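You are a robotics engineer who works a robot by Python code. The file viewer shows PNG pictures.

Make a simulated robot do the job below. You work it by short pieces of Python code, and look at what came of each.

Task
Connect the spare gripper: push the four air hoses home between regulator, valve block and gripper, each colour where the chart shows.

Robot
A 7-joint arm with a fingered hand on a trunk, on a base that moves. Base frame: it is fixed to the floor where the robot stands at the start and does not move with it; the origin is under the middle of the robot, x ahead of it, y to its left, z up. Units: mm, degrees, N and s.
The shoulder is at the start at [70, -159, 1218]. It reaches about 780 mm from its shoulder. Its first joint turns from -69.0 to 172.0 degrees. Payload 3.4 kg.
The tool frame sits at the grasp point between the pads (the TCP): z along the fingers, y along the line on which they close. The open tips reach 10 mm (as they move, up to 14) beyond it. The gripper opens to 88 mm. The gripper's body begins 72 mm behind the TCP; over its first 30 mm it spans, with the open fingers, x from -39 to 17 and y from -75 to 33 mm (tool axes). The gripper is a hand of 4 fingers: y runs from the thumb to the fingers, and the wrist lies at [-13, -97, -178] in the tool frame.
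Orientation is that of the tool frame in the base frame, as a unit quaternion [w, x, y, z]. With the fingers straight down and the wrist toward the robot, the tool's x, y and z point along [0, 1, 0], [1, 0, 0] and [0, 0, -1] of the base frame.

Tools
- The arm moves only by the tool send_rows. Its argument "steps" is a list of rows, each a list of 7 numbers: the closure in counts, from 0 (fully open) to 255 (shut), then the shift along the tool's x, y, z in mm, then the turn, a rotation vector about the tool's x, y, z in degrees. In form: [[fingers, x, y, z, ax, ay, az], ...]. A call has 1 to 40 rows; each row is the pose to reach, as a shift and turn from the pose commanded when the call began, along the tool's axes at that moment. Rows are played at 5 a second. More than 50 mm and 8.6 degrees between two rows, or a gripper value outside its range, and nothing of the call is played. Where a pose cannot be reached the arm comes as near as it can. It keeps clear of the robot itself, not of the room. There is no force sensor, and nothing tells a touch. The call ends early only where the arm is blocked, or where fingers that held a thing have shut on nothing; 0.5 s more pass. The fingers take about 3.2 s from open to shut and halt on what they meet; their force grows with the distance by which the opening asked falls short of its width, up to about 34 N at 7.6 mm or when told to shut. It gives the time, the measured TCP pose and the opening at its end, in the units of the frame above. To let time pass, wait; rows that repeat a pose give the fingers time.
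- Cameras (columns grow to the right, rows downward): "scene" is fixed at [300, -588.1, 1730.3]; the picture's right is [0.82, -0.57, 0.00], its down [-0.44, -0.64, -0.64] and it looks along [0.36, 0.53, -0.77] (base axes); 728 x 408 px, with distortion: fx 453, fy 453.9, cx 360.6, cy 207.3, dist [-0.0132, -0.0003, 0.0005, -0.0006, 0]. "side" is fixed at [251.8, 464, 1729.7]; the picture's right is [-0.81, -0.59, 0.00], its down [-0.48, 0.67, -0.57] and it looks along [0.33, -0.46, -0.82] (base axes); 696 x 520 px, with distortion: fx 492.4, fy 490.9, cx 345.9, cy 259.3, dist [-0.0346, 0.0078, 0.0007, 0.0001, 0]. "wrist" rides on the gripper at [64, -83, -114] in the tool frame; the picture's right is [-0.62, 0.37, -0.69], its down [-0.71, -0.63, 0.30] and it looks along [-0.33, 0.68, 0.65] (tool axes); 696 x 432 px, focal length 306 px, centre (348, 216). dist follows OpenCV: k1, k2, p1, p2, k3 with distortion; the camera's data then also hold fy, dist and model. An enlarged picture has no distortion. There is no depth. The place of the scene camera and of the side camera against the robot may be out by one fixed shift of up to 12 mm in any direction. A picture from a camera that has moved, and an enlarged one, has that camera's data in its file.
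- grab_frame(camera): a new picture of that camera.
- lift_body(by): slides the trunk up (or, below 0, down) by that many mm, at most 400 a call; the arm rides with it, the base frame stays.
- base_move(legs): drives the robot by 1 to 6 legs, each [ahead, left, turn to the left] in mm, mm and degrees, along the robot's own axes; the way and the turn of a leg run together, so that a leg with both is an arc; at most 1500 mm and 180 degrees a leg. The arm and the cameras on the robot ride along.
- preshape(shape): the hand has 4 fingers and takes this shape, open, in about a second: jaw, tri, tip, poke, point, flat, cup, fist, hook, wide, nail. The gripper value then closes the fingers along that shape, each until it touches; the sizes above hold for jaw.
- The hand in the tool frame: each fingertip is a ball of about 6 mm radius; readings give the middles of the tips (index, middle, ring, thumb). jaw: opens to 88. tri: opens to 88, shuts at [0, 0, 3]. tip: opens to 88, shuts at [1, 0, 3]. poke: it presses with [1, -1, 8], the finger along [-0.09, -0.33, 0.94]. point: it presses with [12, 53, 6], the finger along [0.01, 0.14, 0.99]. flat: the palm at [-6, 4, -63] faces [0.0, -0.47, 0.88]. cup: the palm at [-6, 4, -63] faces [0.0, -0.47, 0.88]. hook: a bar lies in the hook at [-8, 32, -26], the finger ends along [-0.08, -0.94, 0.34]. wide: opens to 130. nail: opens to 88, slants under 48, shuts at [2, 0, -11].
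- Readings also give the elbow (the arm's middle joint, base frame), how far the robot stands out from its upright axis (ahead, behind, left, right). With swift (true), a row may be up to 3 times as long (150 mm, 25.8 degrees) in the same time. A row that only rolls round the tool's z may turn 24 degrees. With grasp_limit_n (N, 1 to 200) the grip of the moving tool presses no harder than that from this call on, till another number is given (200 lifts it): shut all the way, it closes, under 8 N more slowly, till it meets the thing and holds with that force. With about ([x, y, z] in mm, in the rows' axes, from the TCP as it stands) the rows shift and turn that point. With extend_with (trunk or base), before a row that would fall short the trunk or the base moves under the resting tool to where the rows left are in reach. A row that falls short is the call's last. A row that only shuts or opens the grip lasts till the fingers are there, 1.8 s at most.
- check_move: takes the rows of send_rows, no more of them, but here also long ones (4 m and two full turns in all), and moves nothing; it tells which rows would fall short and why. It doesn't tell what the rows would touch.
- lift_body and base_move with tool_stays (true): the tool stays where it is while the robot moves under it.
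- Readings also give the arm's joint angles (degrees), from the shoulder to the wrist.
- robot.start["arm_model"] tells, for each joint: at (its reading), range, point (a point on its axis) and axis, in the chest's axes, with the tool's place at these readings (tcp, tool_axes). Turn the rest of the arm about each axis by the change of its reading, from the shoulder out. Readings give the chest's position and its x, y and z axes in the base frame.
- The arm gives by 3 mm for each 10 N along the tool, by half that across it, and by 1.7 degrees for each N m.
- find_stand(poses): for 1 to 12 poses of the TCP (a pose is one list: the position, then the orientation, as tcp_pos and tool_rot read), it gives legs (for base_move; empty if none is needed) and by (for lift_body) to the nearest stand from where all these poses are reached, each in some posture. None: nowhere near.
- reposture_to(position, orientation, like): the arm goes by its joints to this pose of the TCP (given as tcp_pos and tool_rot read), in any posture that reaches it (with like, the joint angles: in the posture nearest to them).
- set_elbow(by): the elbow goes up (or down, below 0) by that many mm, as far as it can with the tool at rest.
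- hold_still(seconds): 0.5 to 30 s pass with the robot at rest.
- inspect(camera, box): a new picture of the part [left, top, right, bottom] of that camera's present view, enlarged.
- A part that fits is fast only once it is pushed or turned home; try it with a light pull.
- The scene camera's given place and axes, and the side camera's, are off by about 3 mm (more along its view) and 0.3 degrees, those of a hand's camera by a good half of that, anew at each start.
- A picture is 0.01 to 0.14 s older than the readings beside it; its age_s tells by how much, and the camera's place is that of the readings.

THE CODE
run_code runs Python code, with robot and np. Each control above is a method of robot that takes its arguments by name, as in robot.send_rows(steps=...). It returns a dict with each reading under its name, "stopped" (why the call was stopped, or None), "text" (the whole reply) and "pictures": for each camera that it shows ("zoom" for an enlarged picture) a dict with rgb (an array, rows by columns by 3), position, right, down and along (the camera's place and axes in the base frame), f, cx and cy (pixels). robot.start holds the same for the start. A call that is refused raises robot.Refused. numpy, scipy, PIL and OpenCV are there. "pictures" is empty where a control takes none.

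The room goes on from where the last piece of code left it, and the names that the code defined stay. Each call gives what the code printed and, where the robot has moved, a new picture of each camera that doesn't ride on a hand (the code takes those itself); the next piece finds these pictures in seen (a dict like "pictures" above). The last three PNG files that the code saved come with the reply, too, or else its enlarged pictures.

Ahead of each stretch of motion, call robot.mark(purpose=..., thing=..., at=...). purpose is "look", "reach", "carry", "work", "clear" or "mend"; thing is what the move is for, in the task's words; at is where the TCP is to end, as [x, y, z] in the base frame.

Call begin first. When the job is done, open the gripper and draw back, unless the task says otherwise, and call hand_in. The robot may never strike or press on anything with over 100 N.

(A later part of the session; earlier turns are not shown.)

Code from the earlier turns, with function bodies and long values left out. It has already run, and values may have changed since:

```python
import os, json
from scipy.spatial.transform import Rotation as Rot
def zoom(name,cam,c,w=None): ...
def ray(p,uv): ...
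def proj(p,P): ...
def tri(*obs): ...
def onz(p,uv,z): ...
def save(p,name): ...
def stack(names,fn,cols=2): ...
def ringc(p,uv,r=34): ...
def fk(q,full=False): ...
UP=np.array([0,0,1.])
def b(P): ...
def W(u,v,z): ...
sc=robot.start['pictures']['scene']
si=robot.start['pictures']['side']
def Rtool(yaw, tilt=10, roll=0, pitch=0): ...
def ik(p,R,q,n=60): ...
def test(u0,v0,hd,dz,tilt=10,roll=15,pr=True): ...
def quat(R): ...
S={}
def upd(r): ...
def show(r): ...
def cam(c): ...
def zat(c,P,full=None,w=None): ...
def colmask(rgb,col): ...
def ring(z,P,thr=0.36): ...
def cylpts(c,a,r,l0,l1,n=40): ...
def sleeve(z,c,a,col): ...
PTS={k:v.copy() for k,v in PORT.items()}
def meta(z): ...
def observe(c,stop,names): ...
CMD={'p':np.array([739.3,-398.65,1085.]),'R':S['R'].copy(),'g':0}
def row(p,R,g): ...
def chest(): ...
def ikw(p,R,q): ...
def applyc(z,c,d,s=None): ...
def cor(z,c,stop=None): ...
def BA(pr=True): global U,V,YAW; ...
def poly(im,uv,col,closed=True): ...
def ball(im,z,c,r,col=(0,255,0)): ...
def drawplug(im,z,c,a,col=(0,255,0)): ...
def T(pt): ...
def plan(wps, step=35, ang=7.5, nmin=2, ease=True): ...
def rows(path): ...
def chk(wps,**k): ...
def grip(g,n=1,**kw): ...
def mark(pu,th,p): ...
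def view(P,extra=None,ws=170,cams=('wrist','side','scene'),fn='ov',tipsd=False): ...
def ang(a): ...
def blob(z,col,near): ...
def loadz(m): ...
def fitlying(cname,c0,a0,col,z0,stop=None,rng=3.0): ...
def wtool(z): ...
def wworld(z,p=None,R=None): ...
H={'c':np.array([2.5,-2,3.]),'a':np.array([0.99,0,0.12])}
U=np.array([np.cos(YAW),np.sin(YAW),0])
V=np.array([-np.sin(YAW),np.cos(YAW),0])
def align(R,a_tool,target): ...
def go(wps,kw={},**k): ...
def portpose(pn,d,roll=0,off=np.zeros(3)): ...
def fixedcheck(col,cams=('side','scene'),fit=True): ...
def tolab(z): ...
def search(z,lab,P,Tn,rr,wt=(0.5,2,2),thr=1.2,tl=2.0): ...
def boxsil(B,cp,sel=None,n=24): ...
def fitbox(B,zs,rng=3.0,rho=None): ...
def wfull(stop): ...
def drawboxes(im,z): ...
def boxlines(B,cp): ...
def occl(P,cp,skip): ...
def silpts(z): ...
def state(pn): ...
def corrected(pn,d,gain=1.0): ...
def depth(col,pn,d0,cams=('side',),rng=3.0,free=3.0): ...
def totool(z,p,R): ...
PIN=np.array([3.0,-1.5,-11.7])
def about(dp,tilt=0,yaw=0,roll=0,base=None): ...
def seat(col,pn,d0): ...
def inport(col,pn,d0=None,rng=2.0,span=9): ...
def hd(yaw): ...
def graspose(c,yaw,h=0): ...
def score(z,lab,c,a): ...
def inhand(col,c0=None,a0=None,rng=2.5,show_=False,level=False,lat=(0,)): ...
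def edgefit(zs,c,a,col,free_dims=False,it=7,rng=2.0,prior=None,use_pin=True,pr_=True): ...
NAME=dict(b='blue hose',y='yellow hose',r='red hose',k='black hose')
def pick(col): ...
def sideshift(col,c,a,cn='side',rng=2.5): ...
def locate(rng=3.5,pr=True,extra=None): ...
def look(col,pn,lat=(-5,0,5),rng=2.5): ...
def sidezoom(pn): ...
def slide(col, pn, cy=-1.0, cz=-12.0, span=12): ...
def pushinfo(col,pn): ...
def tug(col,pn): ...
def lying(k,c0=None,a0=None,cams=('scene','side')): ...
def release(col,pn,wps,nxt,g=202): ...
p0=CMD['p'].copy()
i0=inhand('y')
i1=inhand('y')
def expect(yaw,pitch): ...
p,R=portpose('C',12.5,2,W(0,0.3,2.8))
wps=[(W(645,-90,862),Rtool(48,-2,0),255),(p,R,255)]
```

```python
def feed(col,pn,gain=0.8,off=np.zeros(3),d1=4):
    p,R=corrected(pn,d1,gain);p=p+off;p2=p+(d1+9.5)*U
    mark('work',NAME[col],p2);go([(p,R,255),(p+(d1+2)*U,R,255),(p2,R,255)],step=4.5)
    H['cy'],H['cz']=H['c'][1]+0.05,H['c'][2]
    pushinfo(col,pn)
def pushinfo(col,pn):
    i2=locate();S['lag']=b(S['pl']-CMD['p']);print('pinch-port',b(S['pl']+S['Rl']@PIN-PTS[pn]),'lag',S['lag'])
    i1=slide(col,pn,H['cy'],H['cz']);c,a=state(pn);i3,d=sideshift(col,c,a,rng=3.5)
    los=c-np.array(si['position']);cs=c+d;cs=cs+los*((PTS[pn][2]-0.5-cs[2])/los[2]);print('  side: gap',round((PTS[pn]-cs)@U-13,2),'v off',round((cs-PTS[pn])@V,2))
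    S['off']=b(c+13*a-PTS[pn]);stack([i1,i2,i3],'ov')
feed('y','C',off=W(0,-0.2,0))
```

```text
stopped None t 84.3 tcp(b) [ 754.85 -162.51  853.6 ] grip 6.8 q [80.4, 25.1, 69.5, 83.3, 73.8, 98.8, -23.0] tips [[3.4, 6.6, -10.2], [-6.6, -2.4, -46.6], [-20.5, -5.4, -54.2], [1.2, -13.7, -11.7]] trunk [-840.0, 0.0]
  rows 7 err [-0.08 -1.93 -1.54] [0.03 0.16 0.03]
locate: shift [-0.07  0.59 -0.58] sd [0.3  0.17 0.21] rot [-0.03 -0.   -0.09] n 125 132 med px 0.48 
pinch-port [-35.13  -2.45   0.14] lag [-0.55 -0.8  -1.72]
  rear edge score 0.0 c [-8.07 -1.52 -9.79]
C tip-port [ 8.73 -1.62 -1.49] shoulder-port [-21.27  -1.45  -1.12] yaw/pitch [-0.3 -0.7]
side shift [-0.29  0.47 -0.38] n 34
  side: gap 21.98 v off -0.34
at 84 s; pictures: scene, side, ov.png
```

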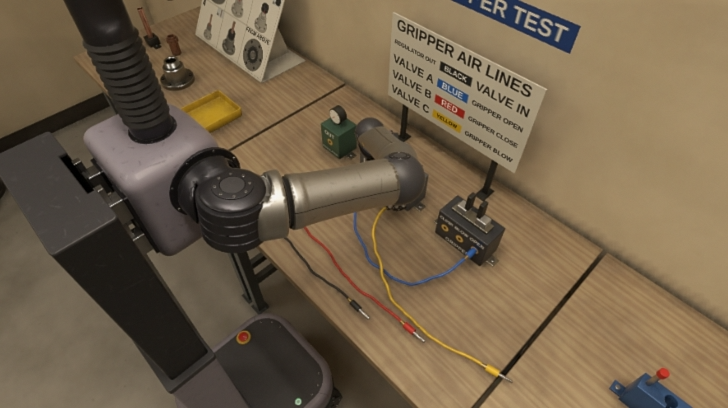

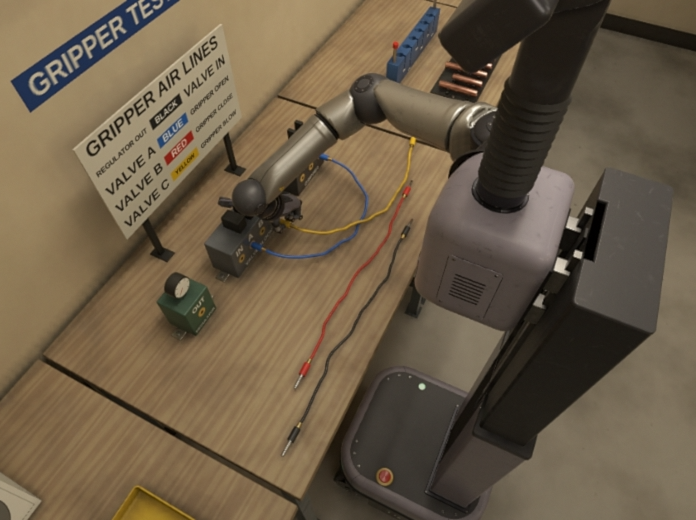

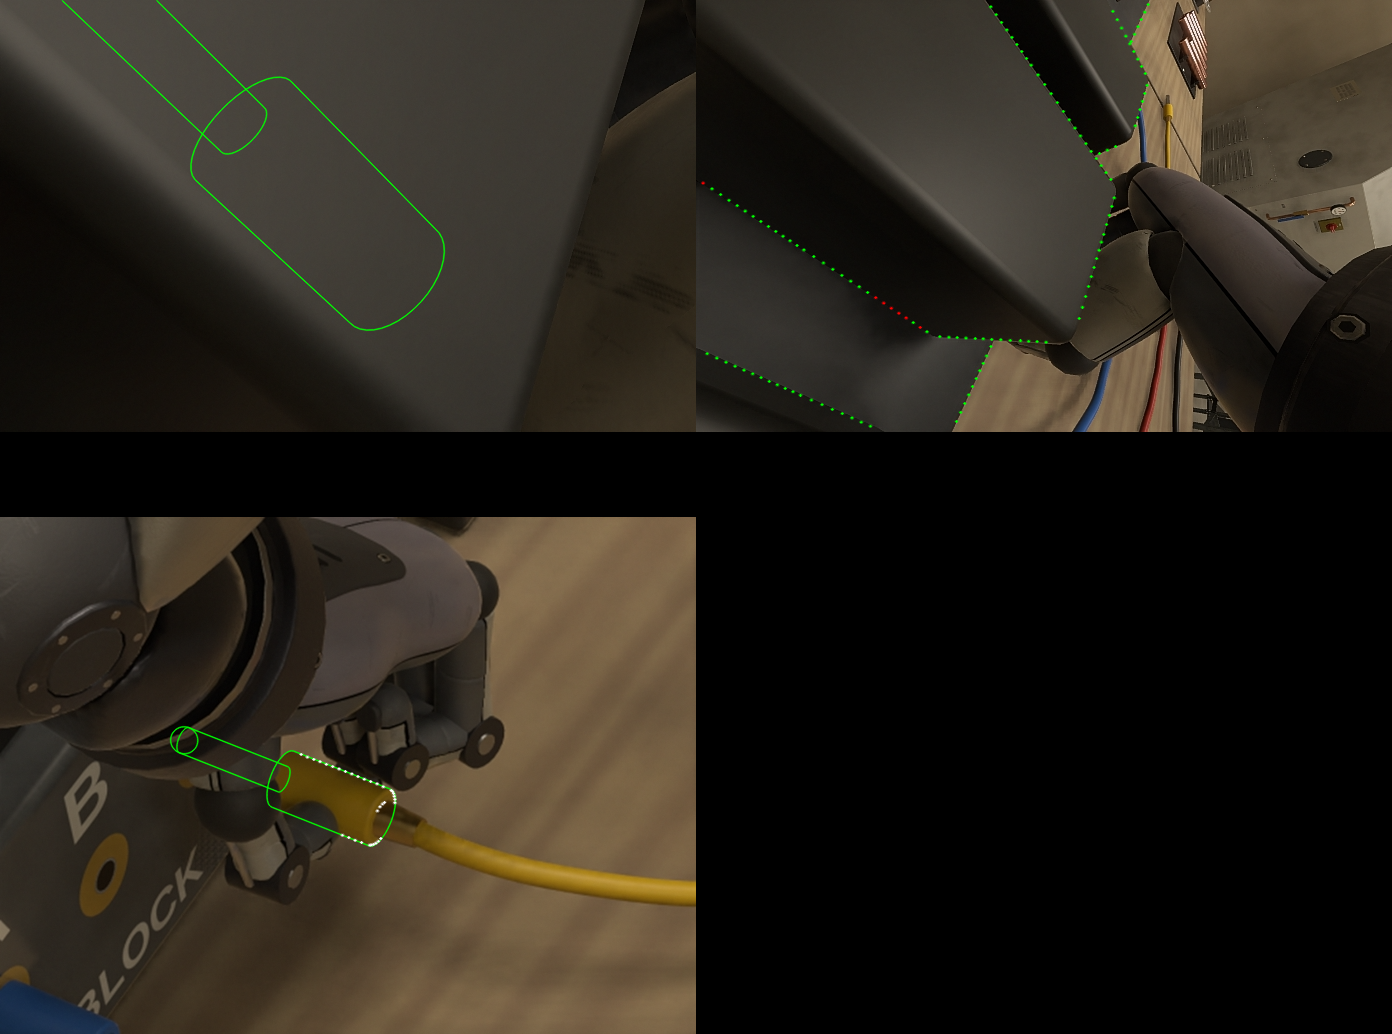

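```python
def handangles():
    x=b(CMD['R'][:,0]);return np.degrees(np.arcsin(x[2])),np.degrees(np.arctan2(x[1],x[0]))
def home(col,pn,gap,dv=0,dz=0,tilt=8,yaw=-1,extra=9.5):
    t0,y0=handangles();p1,R1=about(W(6,dv,dz),0.7*(tilt-t0),0.7*(yaw-y0));p2,R2=about(W(14,dv,dz),tilt-t0,yaw-y0);p3=p2+(gap+extra-14)*U
    print('tilt/yaw now',t0,y0);mark('work',NAME[col],p3)
    go([(p1,R1,255),(p2,R2,255),(p3,R2,255)],step=4,ang=3.5,kw=dict(grasp_limit_n=25));pushinfo(col,pn)
home('y','C',21.5,1.0,0.9)
```

```text
tilt/yaw now -4.3592353206128935 -5.180949012085526
stopped None t 86.8 tcp(b) [ 781.45 -159.85  853.6 ] grip 4.2 q [81.7, 26.1, 66.7, 87.4, 63.8, 92.3, -17.1] tips [[3.6, 6.6, -8.6], [-7.3, -1.9, -48.9], [-21.6, -4.5, -53.9], [0.4, -12.1, -12.0]] trunk [-840.0, 0.0]
  rows 11 err [-7.09 -0.17 -1.86] [ 0.12  0.13 -0.12]
locate: shift [-0.17  0.04 -0.88] sd [0.2  0.13 0.19] rot [ 0.05 -0.02 -0.15] n 211 211 med px 0.34 
pinch-port [-11.12  -0.98   0.24] lag [-7.54 -0.28 -2.53]
  rear edge score 0.0 c [ -8.04  -2.4  -12.16]
C tip-port [31.9   2.81  8.07] shoulder-port [2.58 0.97 1.99] yaw/pitch [ 3.6 11.7]
side shift [-2.03 -1.35  0.22] n 13
  side: gap -0.89 v off -1.22
at 87 s; pictures: scene, side, ov.png
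```

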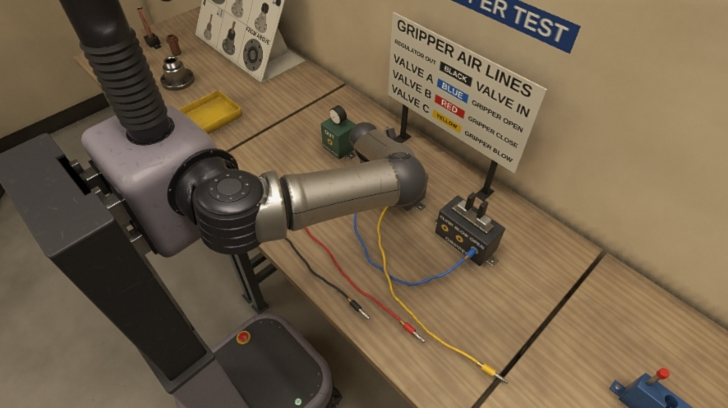

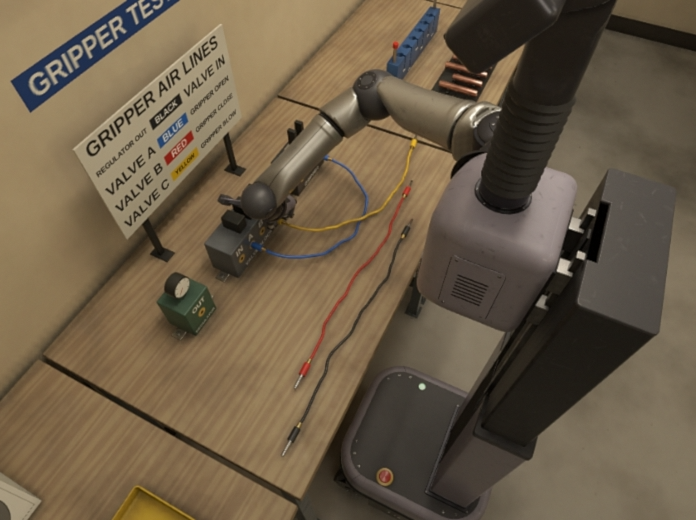

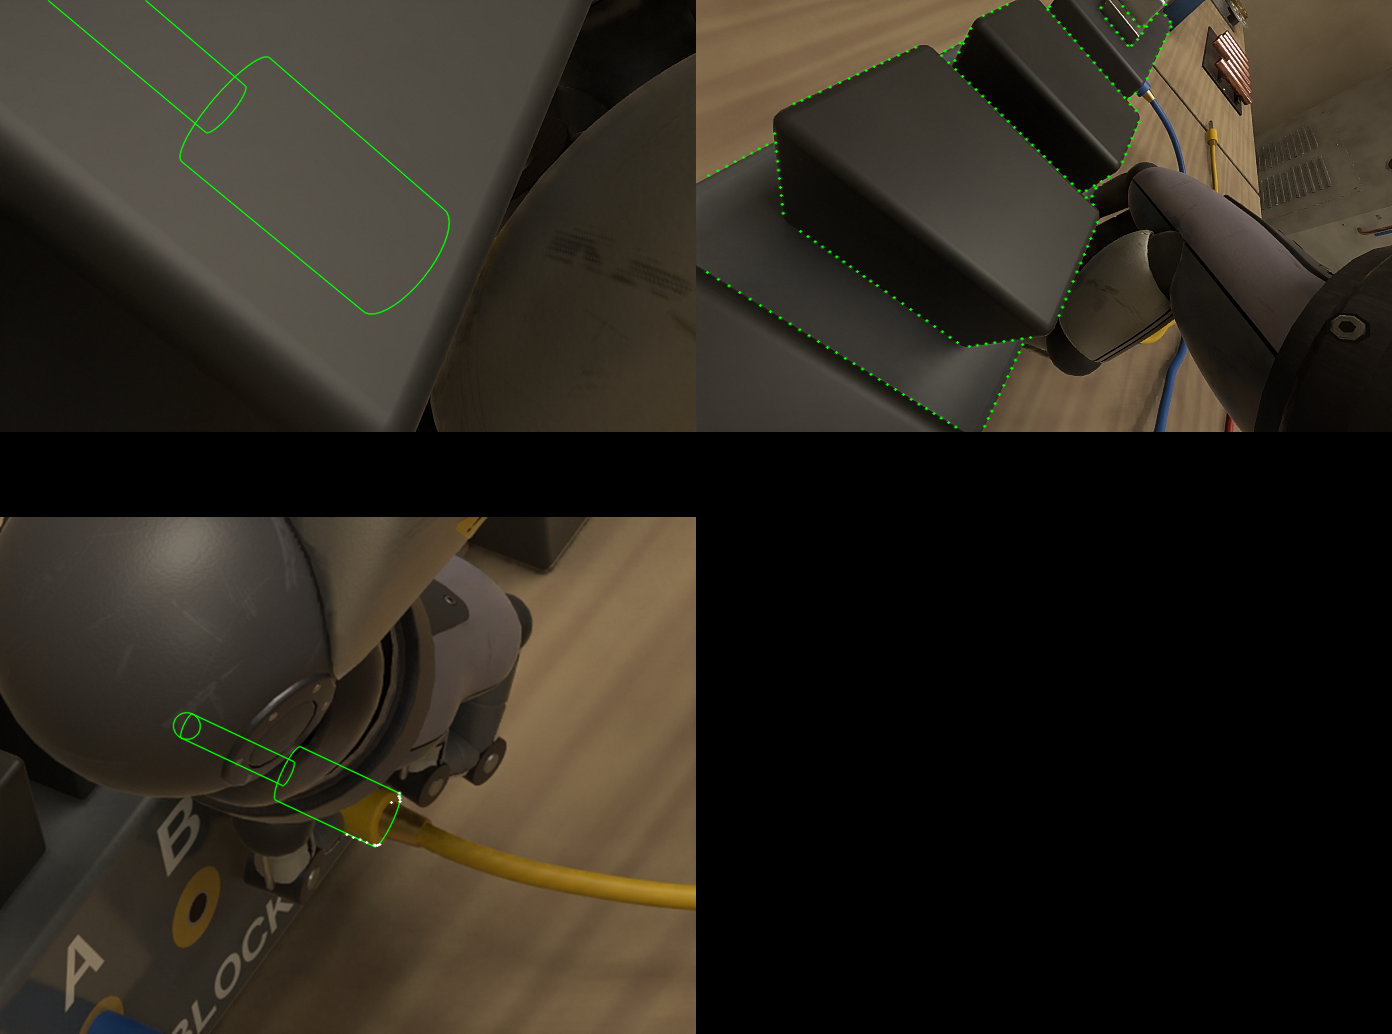

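```python
def gapside(col,pn,g0=0,cn='side',rng=3):
    c=PTS[pn]-(13+g0)*U-0.3*UP;im,d=sideshift(col,c,U,cn,rng);los=c-np.array((si if cn=='side' else sc)['position']);cs=c+d;cs=cs+los*((PTS[pn][2]-0.3-cs[2])/los[2])
    g=(PTS[pn]-cs)@U-13;print('  ',pn,cn,'gap',round(g,2),'v off',round((cs-PTS[pn])@V,2));return g,im
def pushinfo(col,pn):
    i2=locate();S['lag']=b(S['pl']-CMD['p']);print('pinch-port',b(S['pl']+S['Rl']@PIN-PTS[pn]),'lag',S['lag'])
    H['a']=S['Rl'].T@U;i1=slide(col,pn,H['cy'],H['cz']);c,a=state(pn);S['off']=b(c+13*a-PTS[pn])
    S['gap'],i3=gapside(col,pn,max(0,-S['off'][0]));stack([i1,i2,i3],'ov')
g,im=gapside('y','C');save(im,'g')
if g<0.7:
    tug('y','C')
    cg,yg=lying('yR',W(615,-570,826.4),hd(-75))
```

```text
side shift [-0.03 -0.22  0.13] n 20
   C side gap -0.03 v off -0.31
stopped None t 88.4 tcp(b) [ 777.67 -160.64  854.5 ] grip 4.9 q [80.7, 27.4, 68.1, 89.6, 62.2, 93.5, -16.2] tips [[3.6, 6.6, -8.6], [-7.3, -1.9, -48.9], [-21.6, -4.5, -53.9], [3.5, -13.6, -11.0]] trunk [-840.0, 0.0]
  rows 6 err [ 1.13 -0.96 -0.96] [ 0.33 -0.12 -0.11]
locate: shift [ 0.18  0.43 -0.9 ] sd [0.2  0.13 0.19] rot [ 0.   -0.02 -0.1 ] n 208 208 med px 0.28 
pinch-port [-13.62  -1.06   0.89] lag [ 2.02 -0.33 -1.89]
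  rear edge score 0.46 c [  3.6   -2.58 -10.55]
C tip-port [30.15  0.07 -0.1 ] shoulder-port [ 0.15  0.07 -0.1 ] yaw/pitch [-0.  0.]
side shift [ 0.21  0.43 -0.2 ] n 23
   C side gap -0.1 v off 0.56
  fit n [81] med px 0.1 [-0.   -0.01]
scene [ 606.57 -574.77  826.38] [-81.1  -0. ]
  fit n [81] med px 0.27 [-0.03 -0.01]
side [ 606.44 -575.42  826.38] [-81.2   0. ]
at 88 s; pictures: scene, side, g.png, ov.png, ly.png
```

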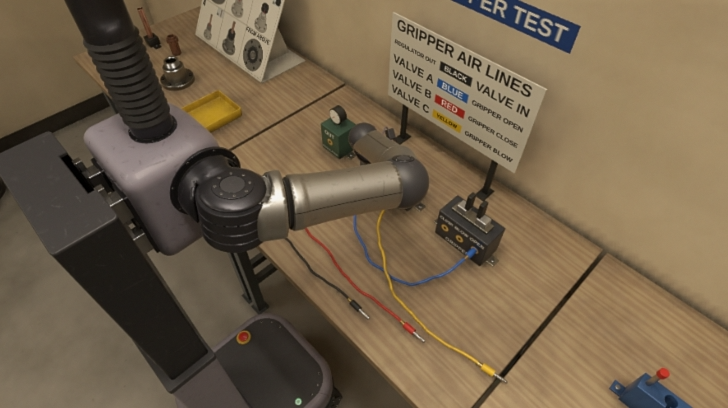

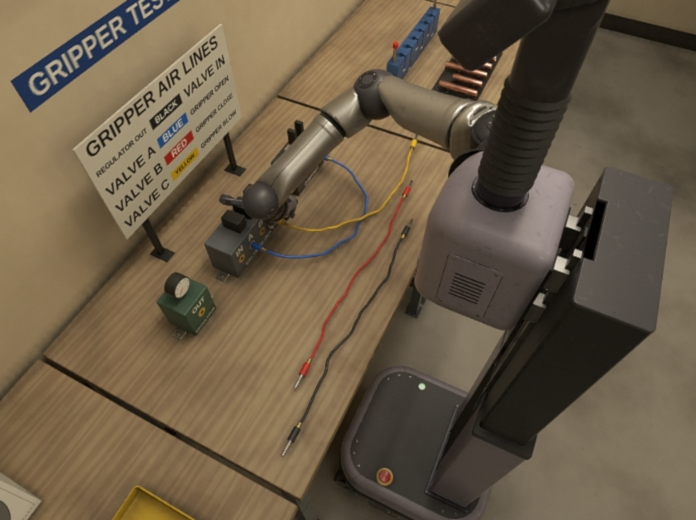

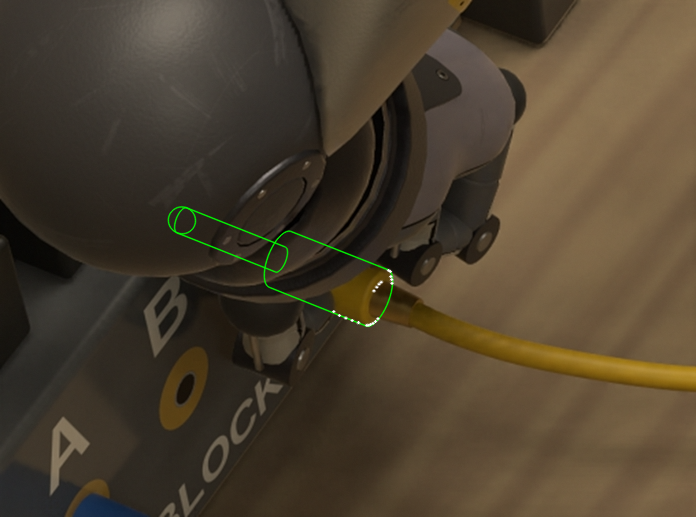

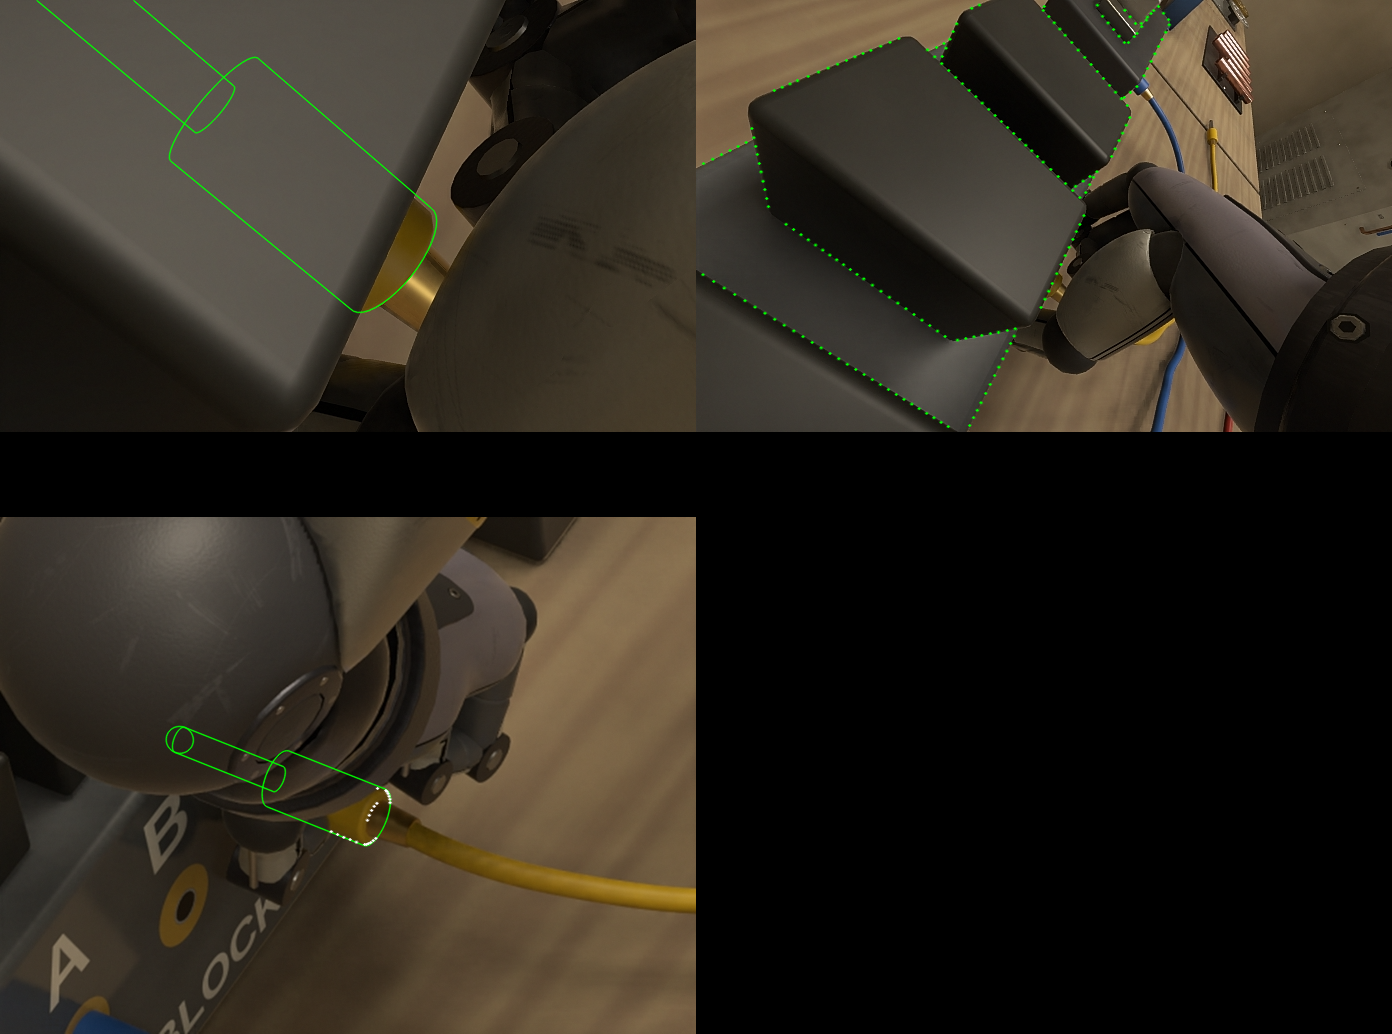

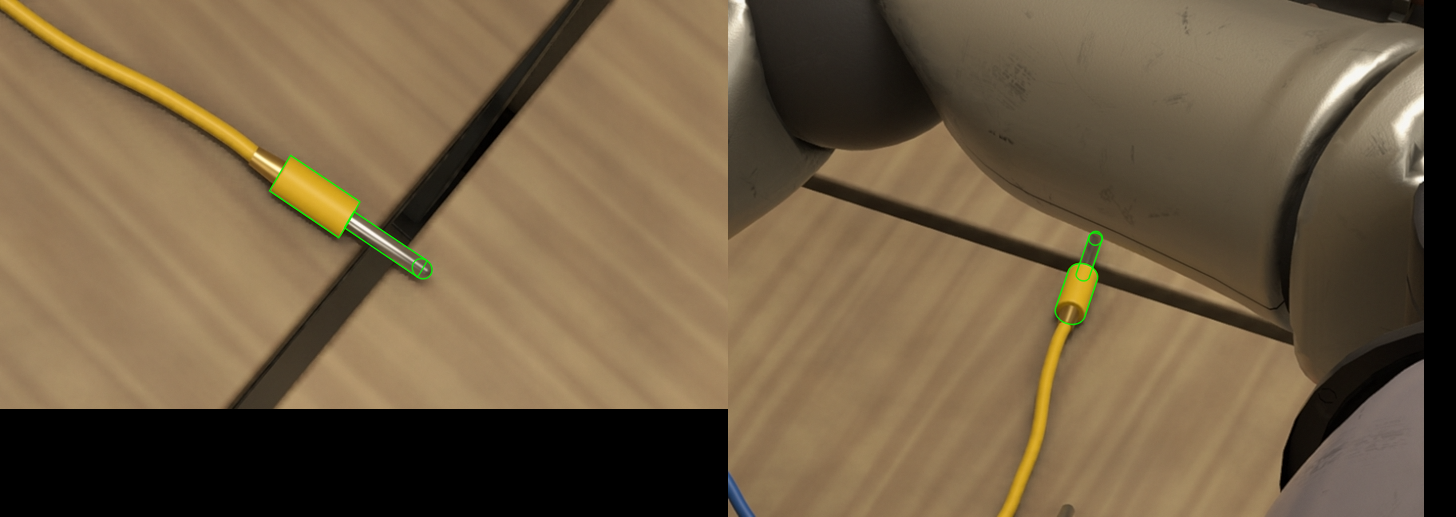

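```python
pg,Rg=graspose(cg,yg,20)
p0=CMD['p'].copy();R0c=CMD['R'].copy()
wps=[(p0+22*UP-12*U,R0c,195),(W(700,-250,910),Rtool(-15,3,0),184),(W(615,-520,885),Rtool(-70,0,0),184),(pg,Rg,184)]
release('y','C',wps,'y')
```

```text
16 rows: every row is in reach
stopped None t 89.6 tcp(b) [ 777.16 -160.05  854.  ] grip 19.7 q [80.7, 27.3, 68.1, 89.6, 62.3, 93.6, -16.1] tips [[2.8, 15.6, -11.0], [-6.8, -2.7, -42.7], [-21.2, -5.5, -48.4], [2.4, -16.3, -11.1]] trunk [-840.0, 0.0]
  err [ 0.62 -0.37 -1.46]
stopped None t 93.3 tcp(b) [ 603.78 -569.81  833.4 ] grip 22.6 q [82.6, 68.0, 52.3, 57.9, 99.7, 85.7, -20.6] tips [[2.6, 18.0, -10.0], [-7.2, -2.0, -40.1], [-20.5, -5.9, -46.0], [2.2, -17.6, -10.3]] trunk [-840.0, 0.0]
  rows 16 err [-0.9   0.01 -2.1 ] [ 0.4  -0.25  0.12]
  scores [(46, 0.0), (41, 0.1)]
in hand c [ 4.78 -1.22  5.2 ] yaw/pitch [-0.3 -0.4] | world [ 605.75 -574.3   828.17] [-80.8   0. ]
at 93 s; pictures: scene, side, ov.png
```

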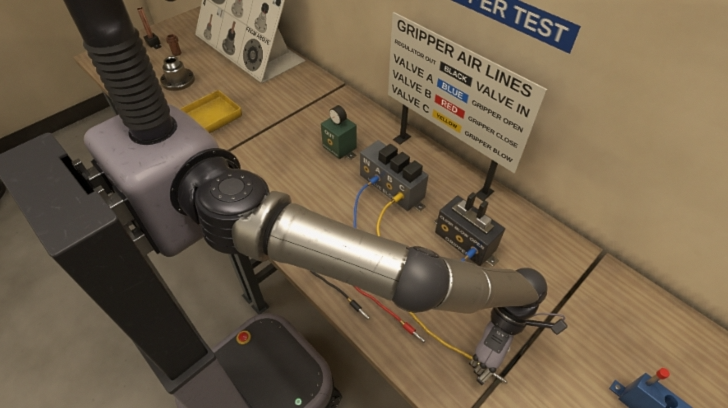

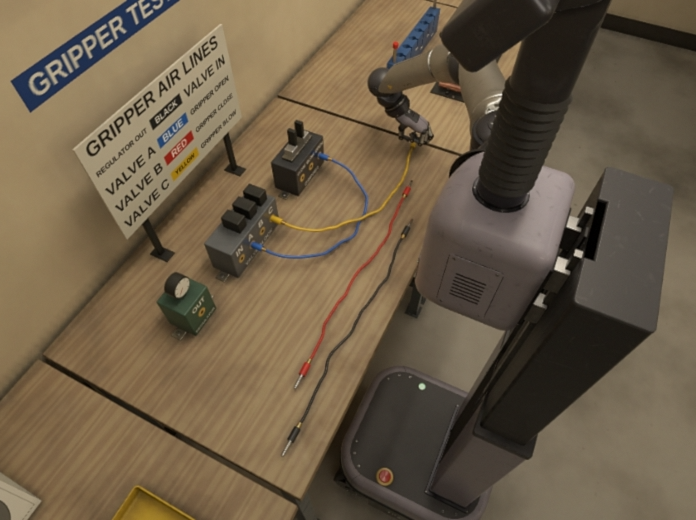

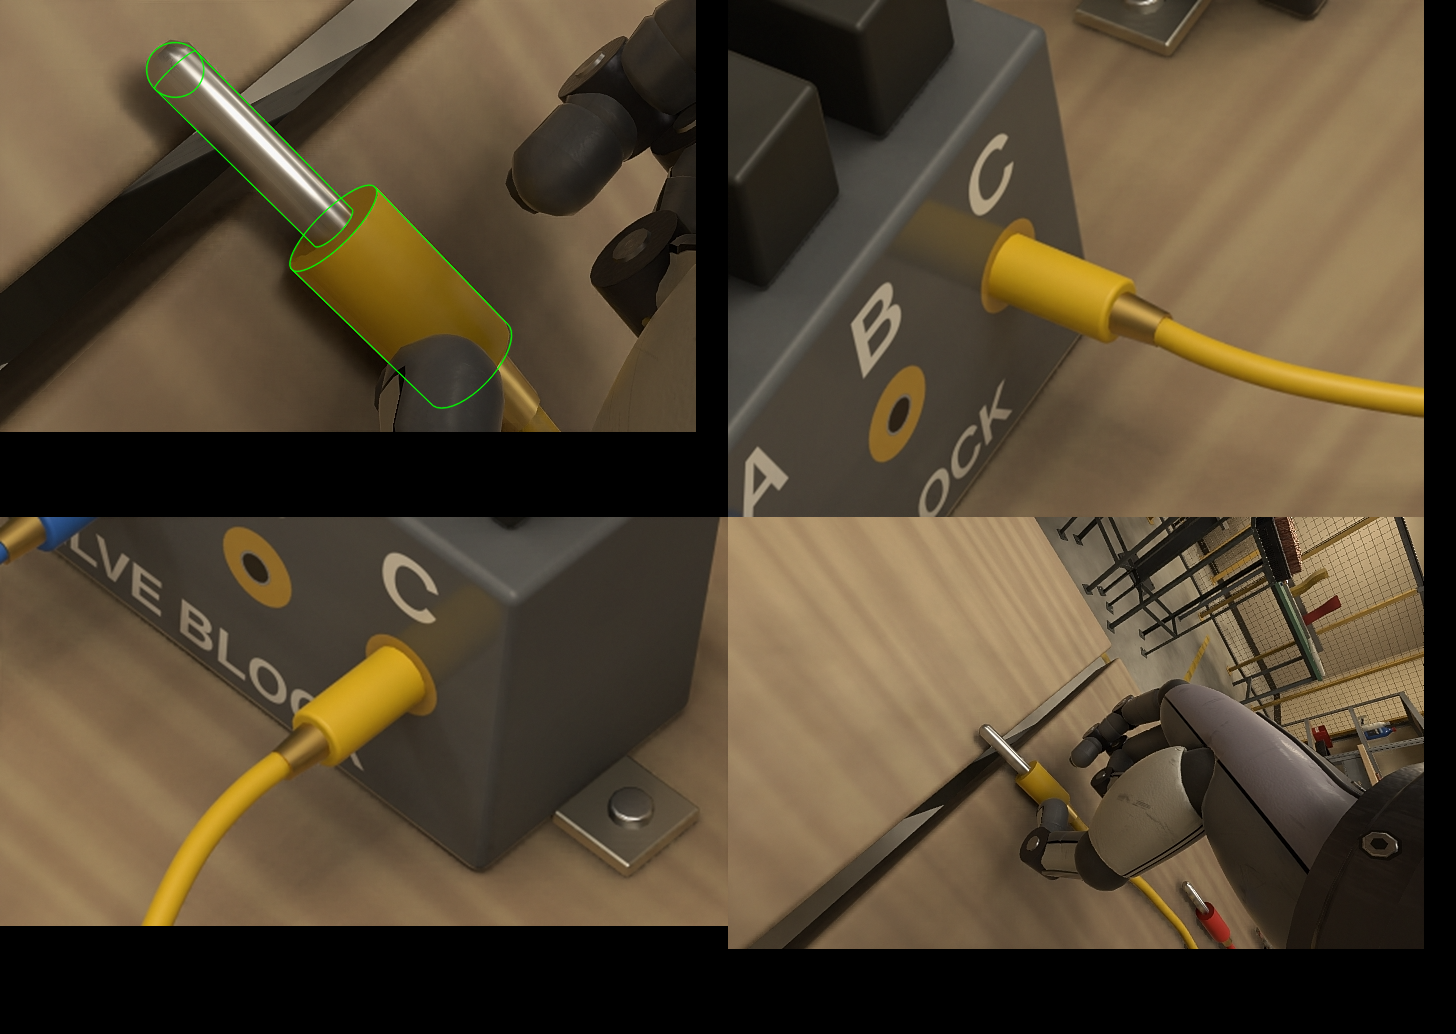

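```python
def pick(col):
    c=H['c'];d=S['R']@np.array([c[0]-6.0,0.6*(c[1]+0.8),c[2]+12.3]);dy=np.degrees(np.arctan2(H['a'][1],H['a'][0]))
    R=CMD['R']@Rot.from_euler('z',dy if abs(dy)>1.5 else 0,degrees=True).as_matrix();p=CMD['p']+d
    mark('reach',NAME[col],p);go([(p,R,CMD['g'])],step=8)
    r=grip(255,grasp_limit_n=5);im=inhand(col,[5.8,-1.5,-11.3],[1,0,0]);save(im,'pk');t=np.array(r['fingertips'])
    return 19.5<t[0,1]-t[3,1]<25 and -13.5<H['c'][2]<-10
if pick('y'):
    expect(4,-5);p,R=portpose('BLOW',14,-3,W(0,0.8,3.0));p0=CMD['p'].copy()
    wps=[(p0+18*UP,CMD['R'],255),(W(675,-490,872),Rtool(-48,-2,0),255),(W(722,-375,884),Rtool(-6,-4,-3),255),(p,R,255)]
    if 'every row' in chk(wps,step=18,ang=8):
        mark('carry','yellow hose',p);r=go(wps,step=18,ang=8)
        if not r['stopped']:look('y','BLOW')
```

```text
stopped None t 94.4 tcp(b) [ 603.22 -571.33  815.3 ] grip 22.9 q [78.9, 65.4, 52.3, 54.4, 101.9, 83.3, -21.5] tips [[1.8, 17.7, -11.4], [-7.2, -2.0, -40.1], [-20.5, -5.9, -46.0], [2.2, -17.6, -10.3]] trunk [-840.0, 0.0]
  rows 4 err [-1.59 -2.89 -2.71] [ 0.24 -0.24  0.12]
stopped None t 95.9 tcp(b) [ 603.01 -568.97  816.2 ] grip 11.0 q [78.8, 65.4, 52.2, 54.5, 101.9, 83.1, -21.4] tips [[2.8, 9.5, -11.3], [-8.0, -3.0, -45.3], [-20.9, -6.3, -50.2], [1.9, -12.3, -11.8]] trunk [-840.0, 0.0]
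  err [-1.8  -0.52 -1.81]
  scores [(41, -0.0), (25, -8.0), (41, 0.0), (41, 0.0), (41, 0.0), (41, 0.0)]
in hand c [  5.21  -0.8  -11.88] yaw/pitch [-1.3 -0.6] | world [ 604.56 -574.    828.08] [-79.8   0.6]
18 rows: every row is in reach
stopped None t 100.0 tcp(b) [ 730.69 -349.28  853.  ] grip 9.0 q [91.9, 50.5, 51.1, 97.5, 61.9, 86.0, -38.4] tips [[3.4, 8.5, -10.1], [-6.7, -2.7, -48.2], [-21.6, -3.5, -54.0], [2.0, -13.3, -11.0]] trunk [-840.0, 0.0]
  rows 18 err [ 0.29 -2.73 -3.46] [ 0.44  0.19 -0.02]
  scores [(56, -0.1), (56, -0.0), (56, -0.0), (56, -0.0), (56, -0.0), (55, -0.0), (56, -0.0), (34, 6.4)]
in hand c [  5.85  -1.29 -11.89] yaw/pitch [-2.4 -7.7] | world [ 737.48 -347.05  864.23] [6.5 2.2]
locate: shift [-0.79  0.38 -0.4 ] sd [0.22 0.39 0.36] rot [-0.01  0.   -0.05] n 91 103 med px 0.2 
BLOW tip-port [-14.24   4.43   1.39] shoulder-port [-44.03   1.08   0.23] yaw/pitch [6.4 2.2]
side shift [-0.03  0.08 -0.06] n 29
locate: shift [-0.81  0.45 -0.41] sd [0.22 0.36 0.35] rot [-0.01 -0.   -0.03] n 88 103 med px 0.22 [-0.04 -0.19]
BLOW tip-port [-14.24   4.48   1.39] shoulder-port [-44.02   1.13   0.23] yaw/pitch [6.4 2.2]
at 103 s; pictures: scene, side, pk.png, ov.png
```

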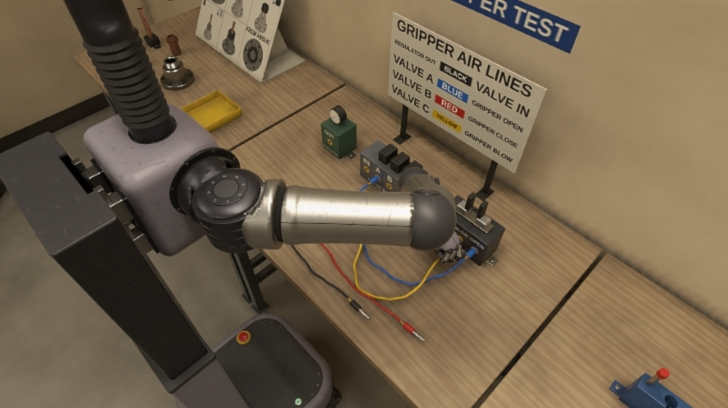

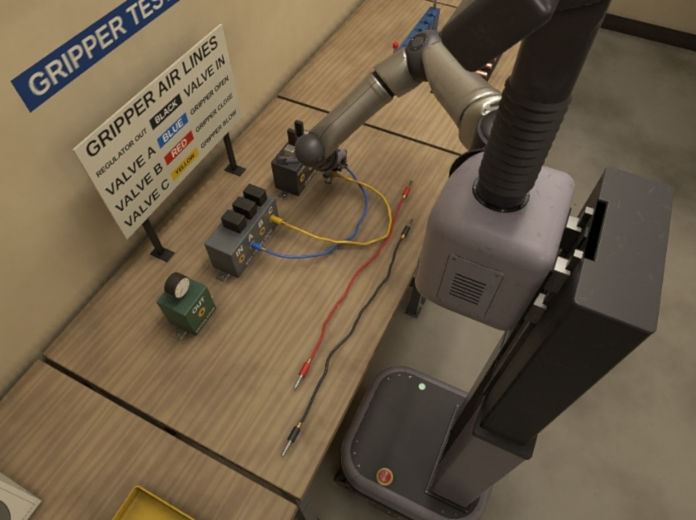

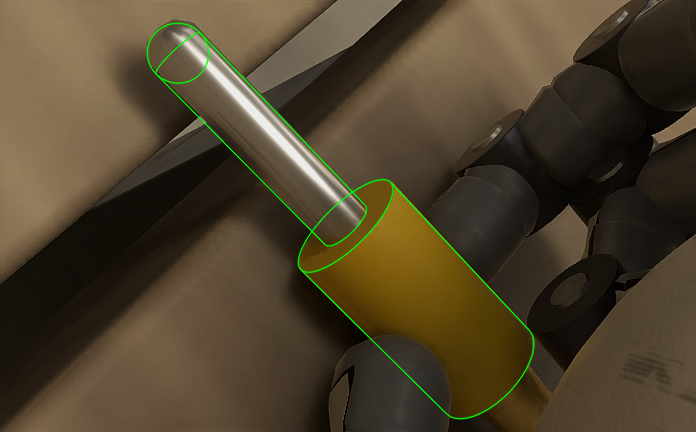

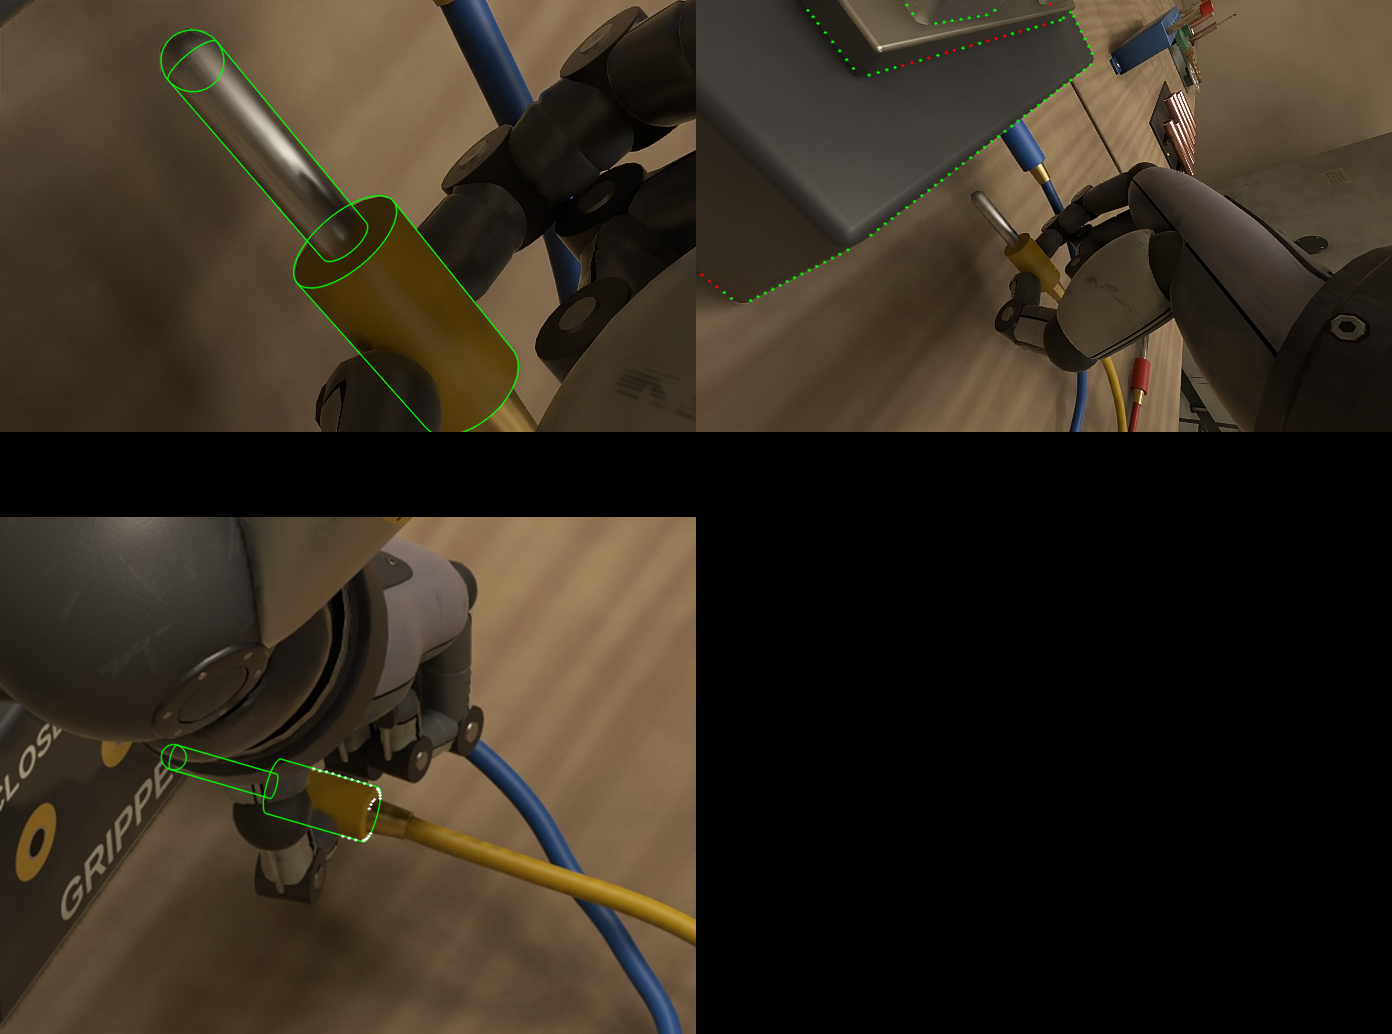

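```python
p,R=corrected('BLOW',7,0.65);p+=W(0,0.5,0.7)
mark('carry','yellow hose',p)
go([(p,R,255)],step=6)
look('y','BLOW',lat=(-3,0,3))
```

```text
stopped None t 103.9 tcp(b) [ 738.42 -347.33  853.8 ] grip 9.0 q [90.9, 47.8, 52.5, 92.4, 66.3, 87.4, -38.8] tips [[3.4, 8.5, -10.1], [-6.7, -2.7, -48.2], [-21.6, -3.5, -54.0], [2.0, -13.3, -11.0]] trunk [-840.0, 0.0]
  rows 3 err [ 1.47 -0.41 -3.23] [0.1  0.02 0.1 ]
  scores [(50, 0.1), (49, 0.1), (49, 0.1), (50, 0.0), (50, 0.0), (50, 0.0), (50, 0.1), (50, 0.0)]
in hand c [  5.47  -0.84 -11.37] yaw/pitch [-2.2 -9. ] | world [ 745.17 -345.99  864.41] [2.3 2.2]
locate: shift [-0.14 -0.22 -0.38] sd [0.23 0.27 0.3 ] rot [ 0.03 -0.02 -0.06] n 126 136 med px 0.39 
BLOW tip-port [-6.19  1.31  0.91] shoulder-port [-36.15   0.15  -0.25] yaw/pitch [2.2 2.2]
side shift [0.58 0.22 0.04] n 33
locate: shift [-0.08 -0.11 -0.16] sd [0.23 0.26 0.28] rot [ 0.03 -0.06 -0.05] n 124 137 med px 0.34 [1.03 0.11]
BLOW tip-port [-6.05  1.48  1.05] shoulder-port [-36.01   0.32  -0.13] yaw/pitch [2.2 2.3]
at 106 s; pictures: scene, side, ov.png
```

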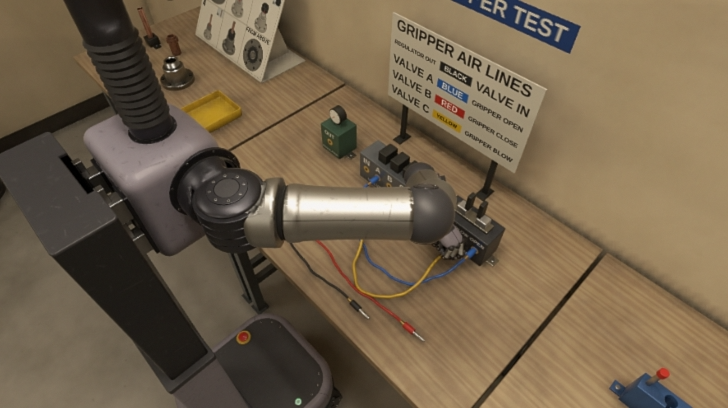

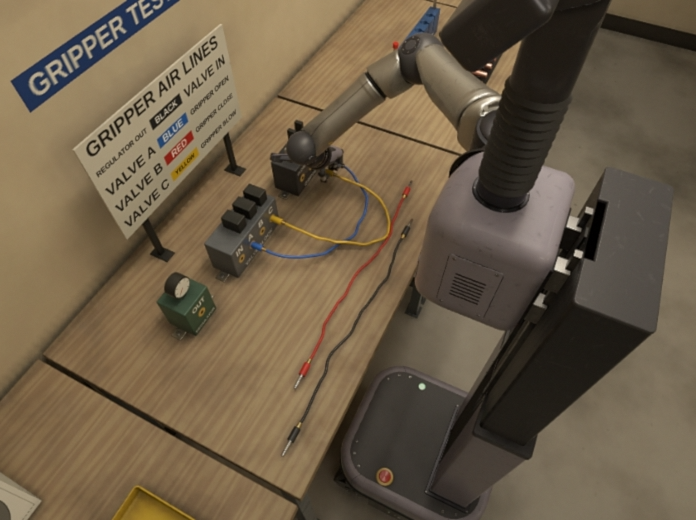

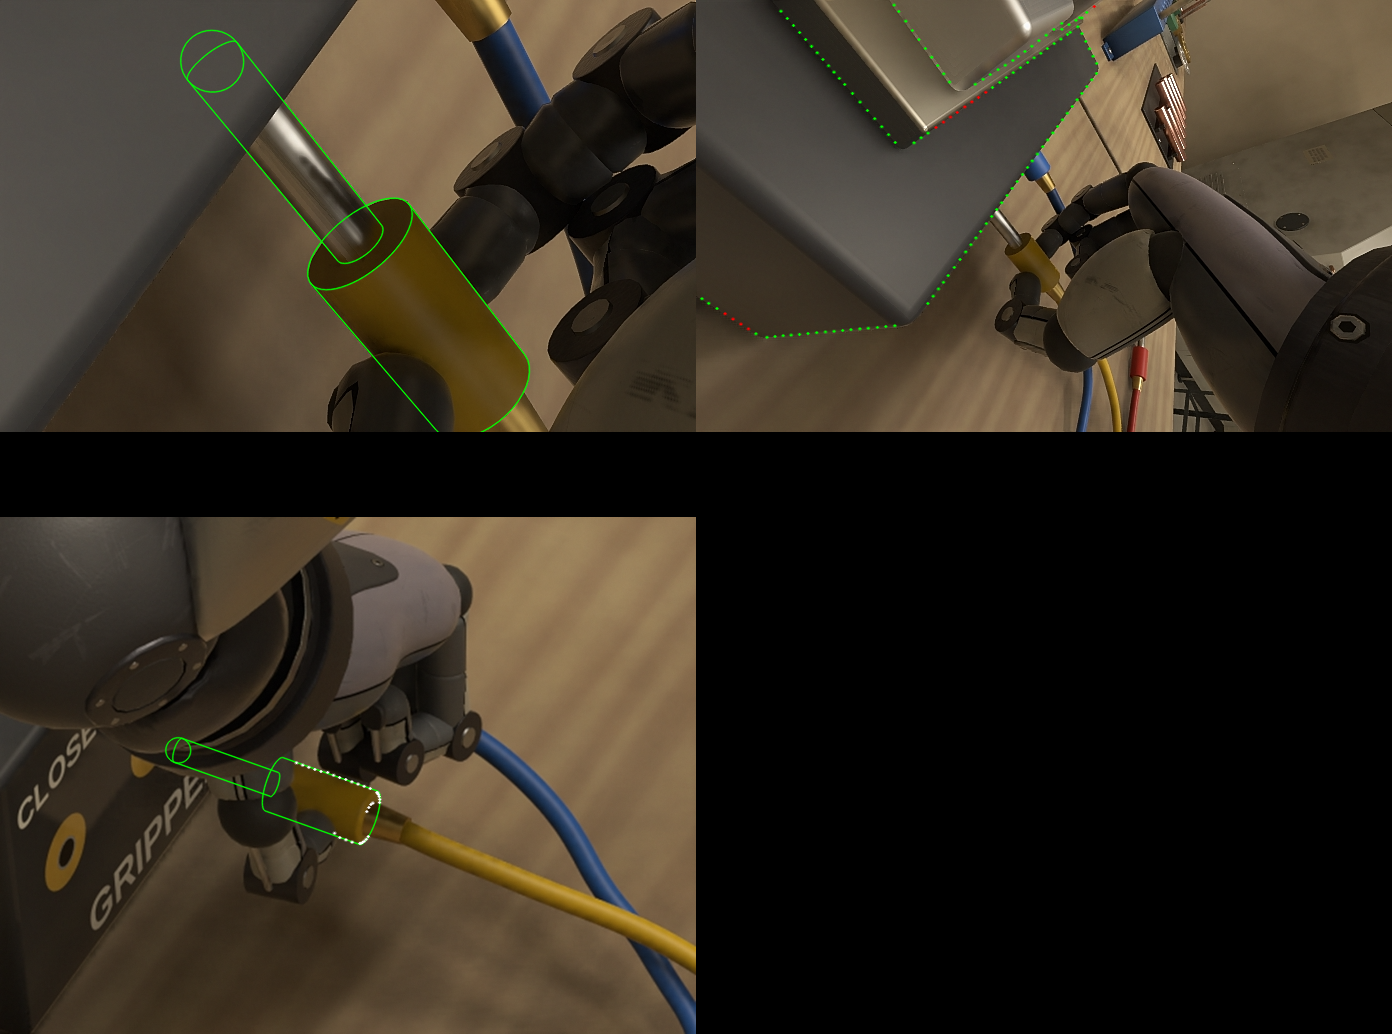

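```python
feed('y','BLOW',gain=0.3,off=W(0,-0.1,-0.2),d1=3)
if S['gap']<24 and -S['off'][0]<24:
    os.replace('ov.png','ov0.png')
    home('y','BLOW',(S['gap']-S['off'][0])/2,float(np.clip(-S['off'][1],-2,2)),float(np.clip(-S['off'][2],-2,2)),tilt=6,yaw=0)
```

```text
stopped None t 107.9 tcp(b) [ 751.67 -348.73  853.8 ] grip 9.0 q [90.2, 45.3, 53.2, 87.4, 68.3, 87.1, -41.5] tips [[3.4, 8.5, -10.1], [-6.7, -2.7, -48.2], [-21.6, -3.5, -54.0], [2.0, -13.3, -11.0]] trunk [-840.0, 0.0]
  rows 5 err [-0.65 -0.81 -2.57] [0.13 0.12 0.17]
locate: shift [-0.13  0.02  0.09] sd [0.19 0.24 0.21] rot [-0.    0.02 -0.01] n 160 164 med px 0.54 
pinch-port [-36.93  -0.58   0.03] lag [-0.22 -0.19 -2.69]
  rear edge score 0.59 c [  5.72  -0.82 -11.73]
BLOW tip-port [ 8.76 -1.3  -0.26] shoulder-port [-21.24  -1.3   -0.26] yaw/pitch [-0. -0.]
side shift [-0.55 -0.67  0.25] n 33
   BLOW side gap 21.66 v off -0.88
tilt/yaw now -7.320915566773705 -1.0918810992035688
stopped None t 110.4 tcp(b) [ 778.58 -347.84  852.5 ] grip 7.8 q [90.4, 46.5, 52.1, 90.4, 58.9, 80.8, -30.4] tips [[3.1, 8.6, -11.1], [-7.4, -1.8, -49.8], [-20.7, -4.3, -55.3], [-0.8, -11.4, -12.0]] trunk [-840.0, 0.0]
  rows 11 err [-7.42 -1.2  -3.39] [ 0.09 -0.13 -0.25]
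locate: shift [ 0.09 -0.31  0.34] sd [0.19 0.22 0.2 ] rot [-0.02  0.01 -0.05] n 209 219 med px 0.27 
pinch-port [-12.44  -0.11  -0.33] lag [-6.64 -1.01 -3.33]
  rear edge score 0.27 c [  1.74  -0.78 -11.51]
BLOW tip-port [29.33 -0.83 -0.62] shoulder-port [-0.67 -0.83 -0.62] yaw/pitch [0. 0.]
side shift [ 0.49 -0.41  0.41] n 20
   BLOW side gap -0.03 v off -0.77
at 110 s; pictures: scene, side, ov0.png, ov.png
```

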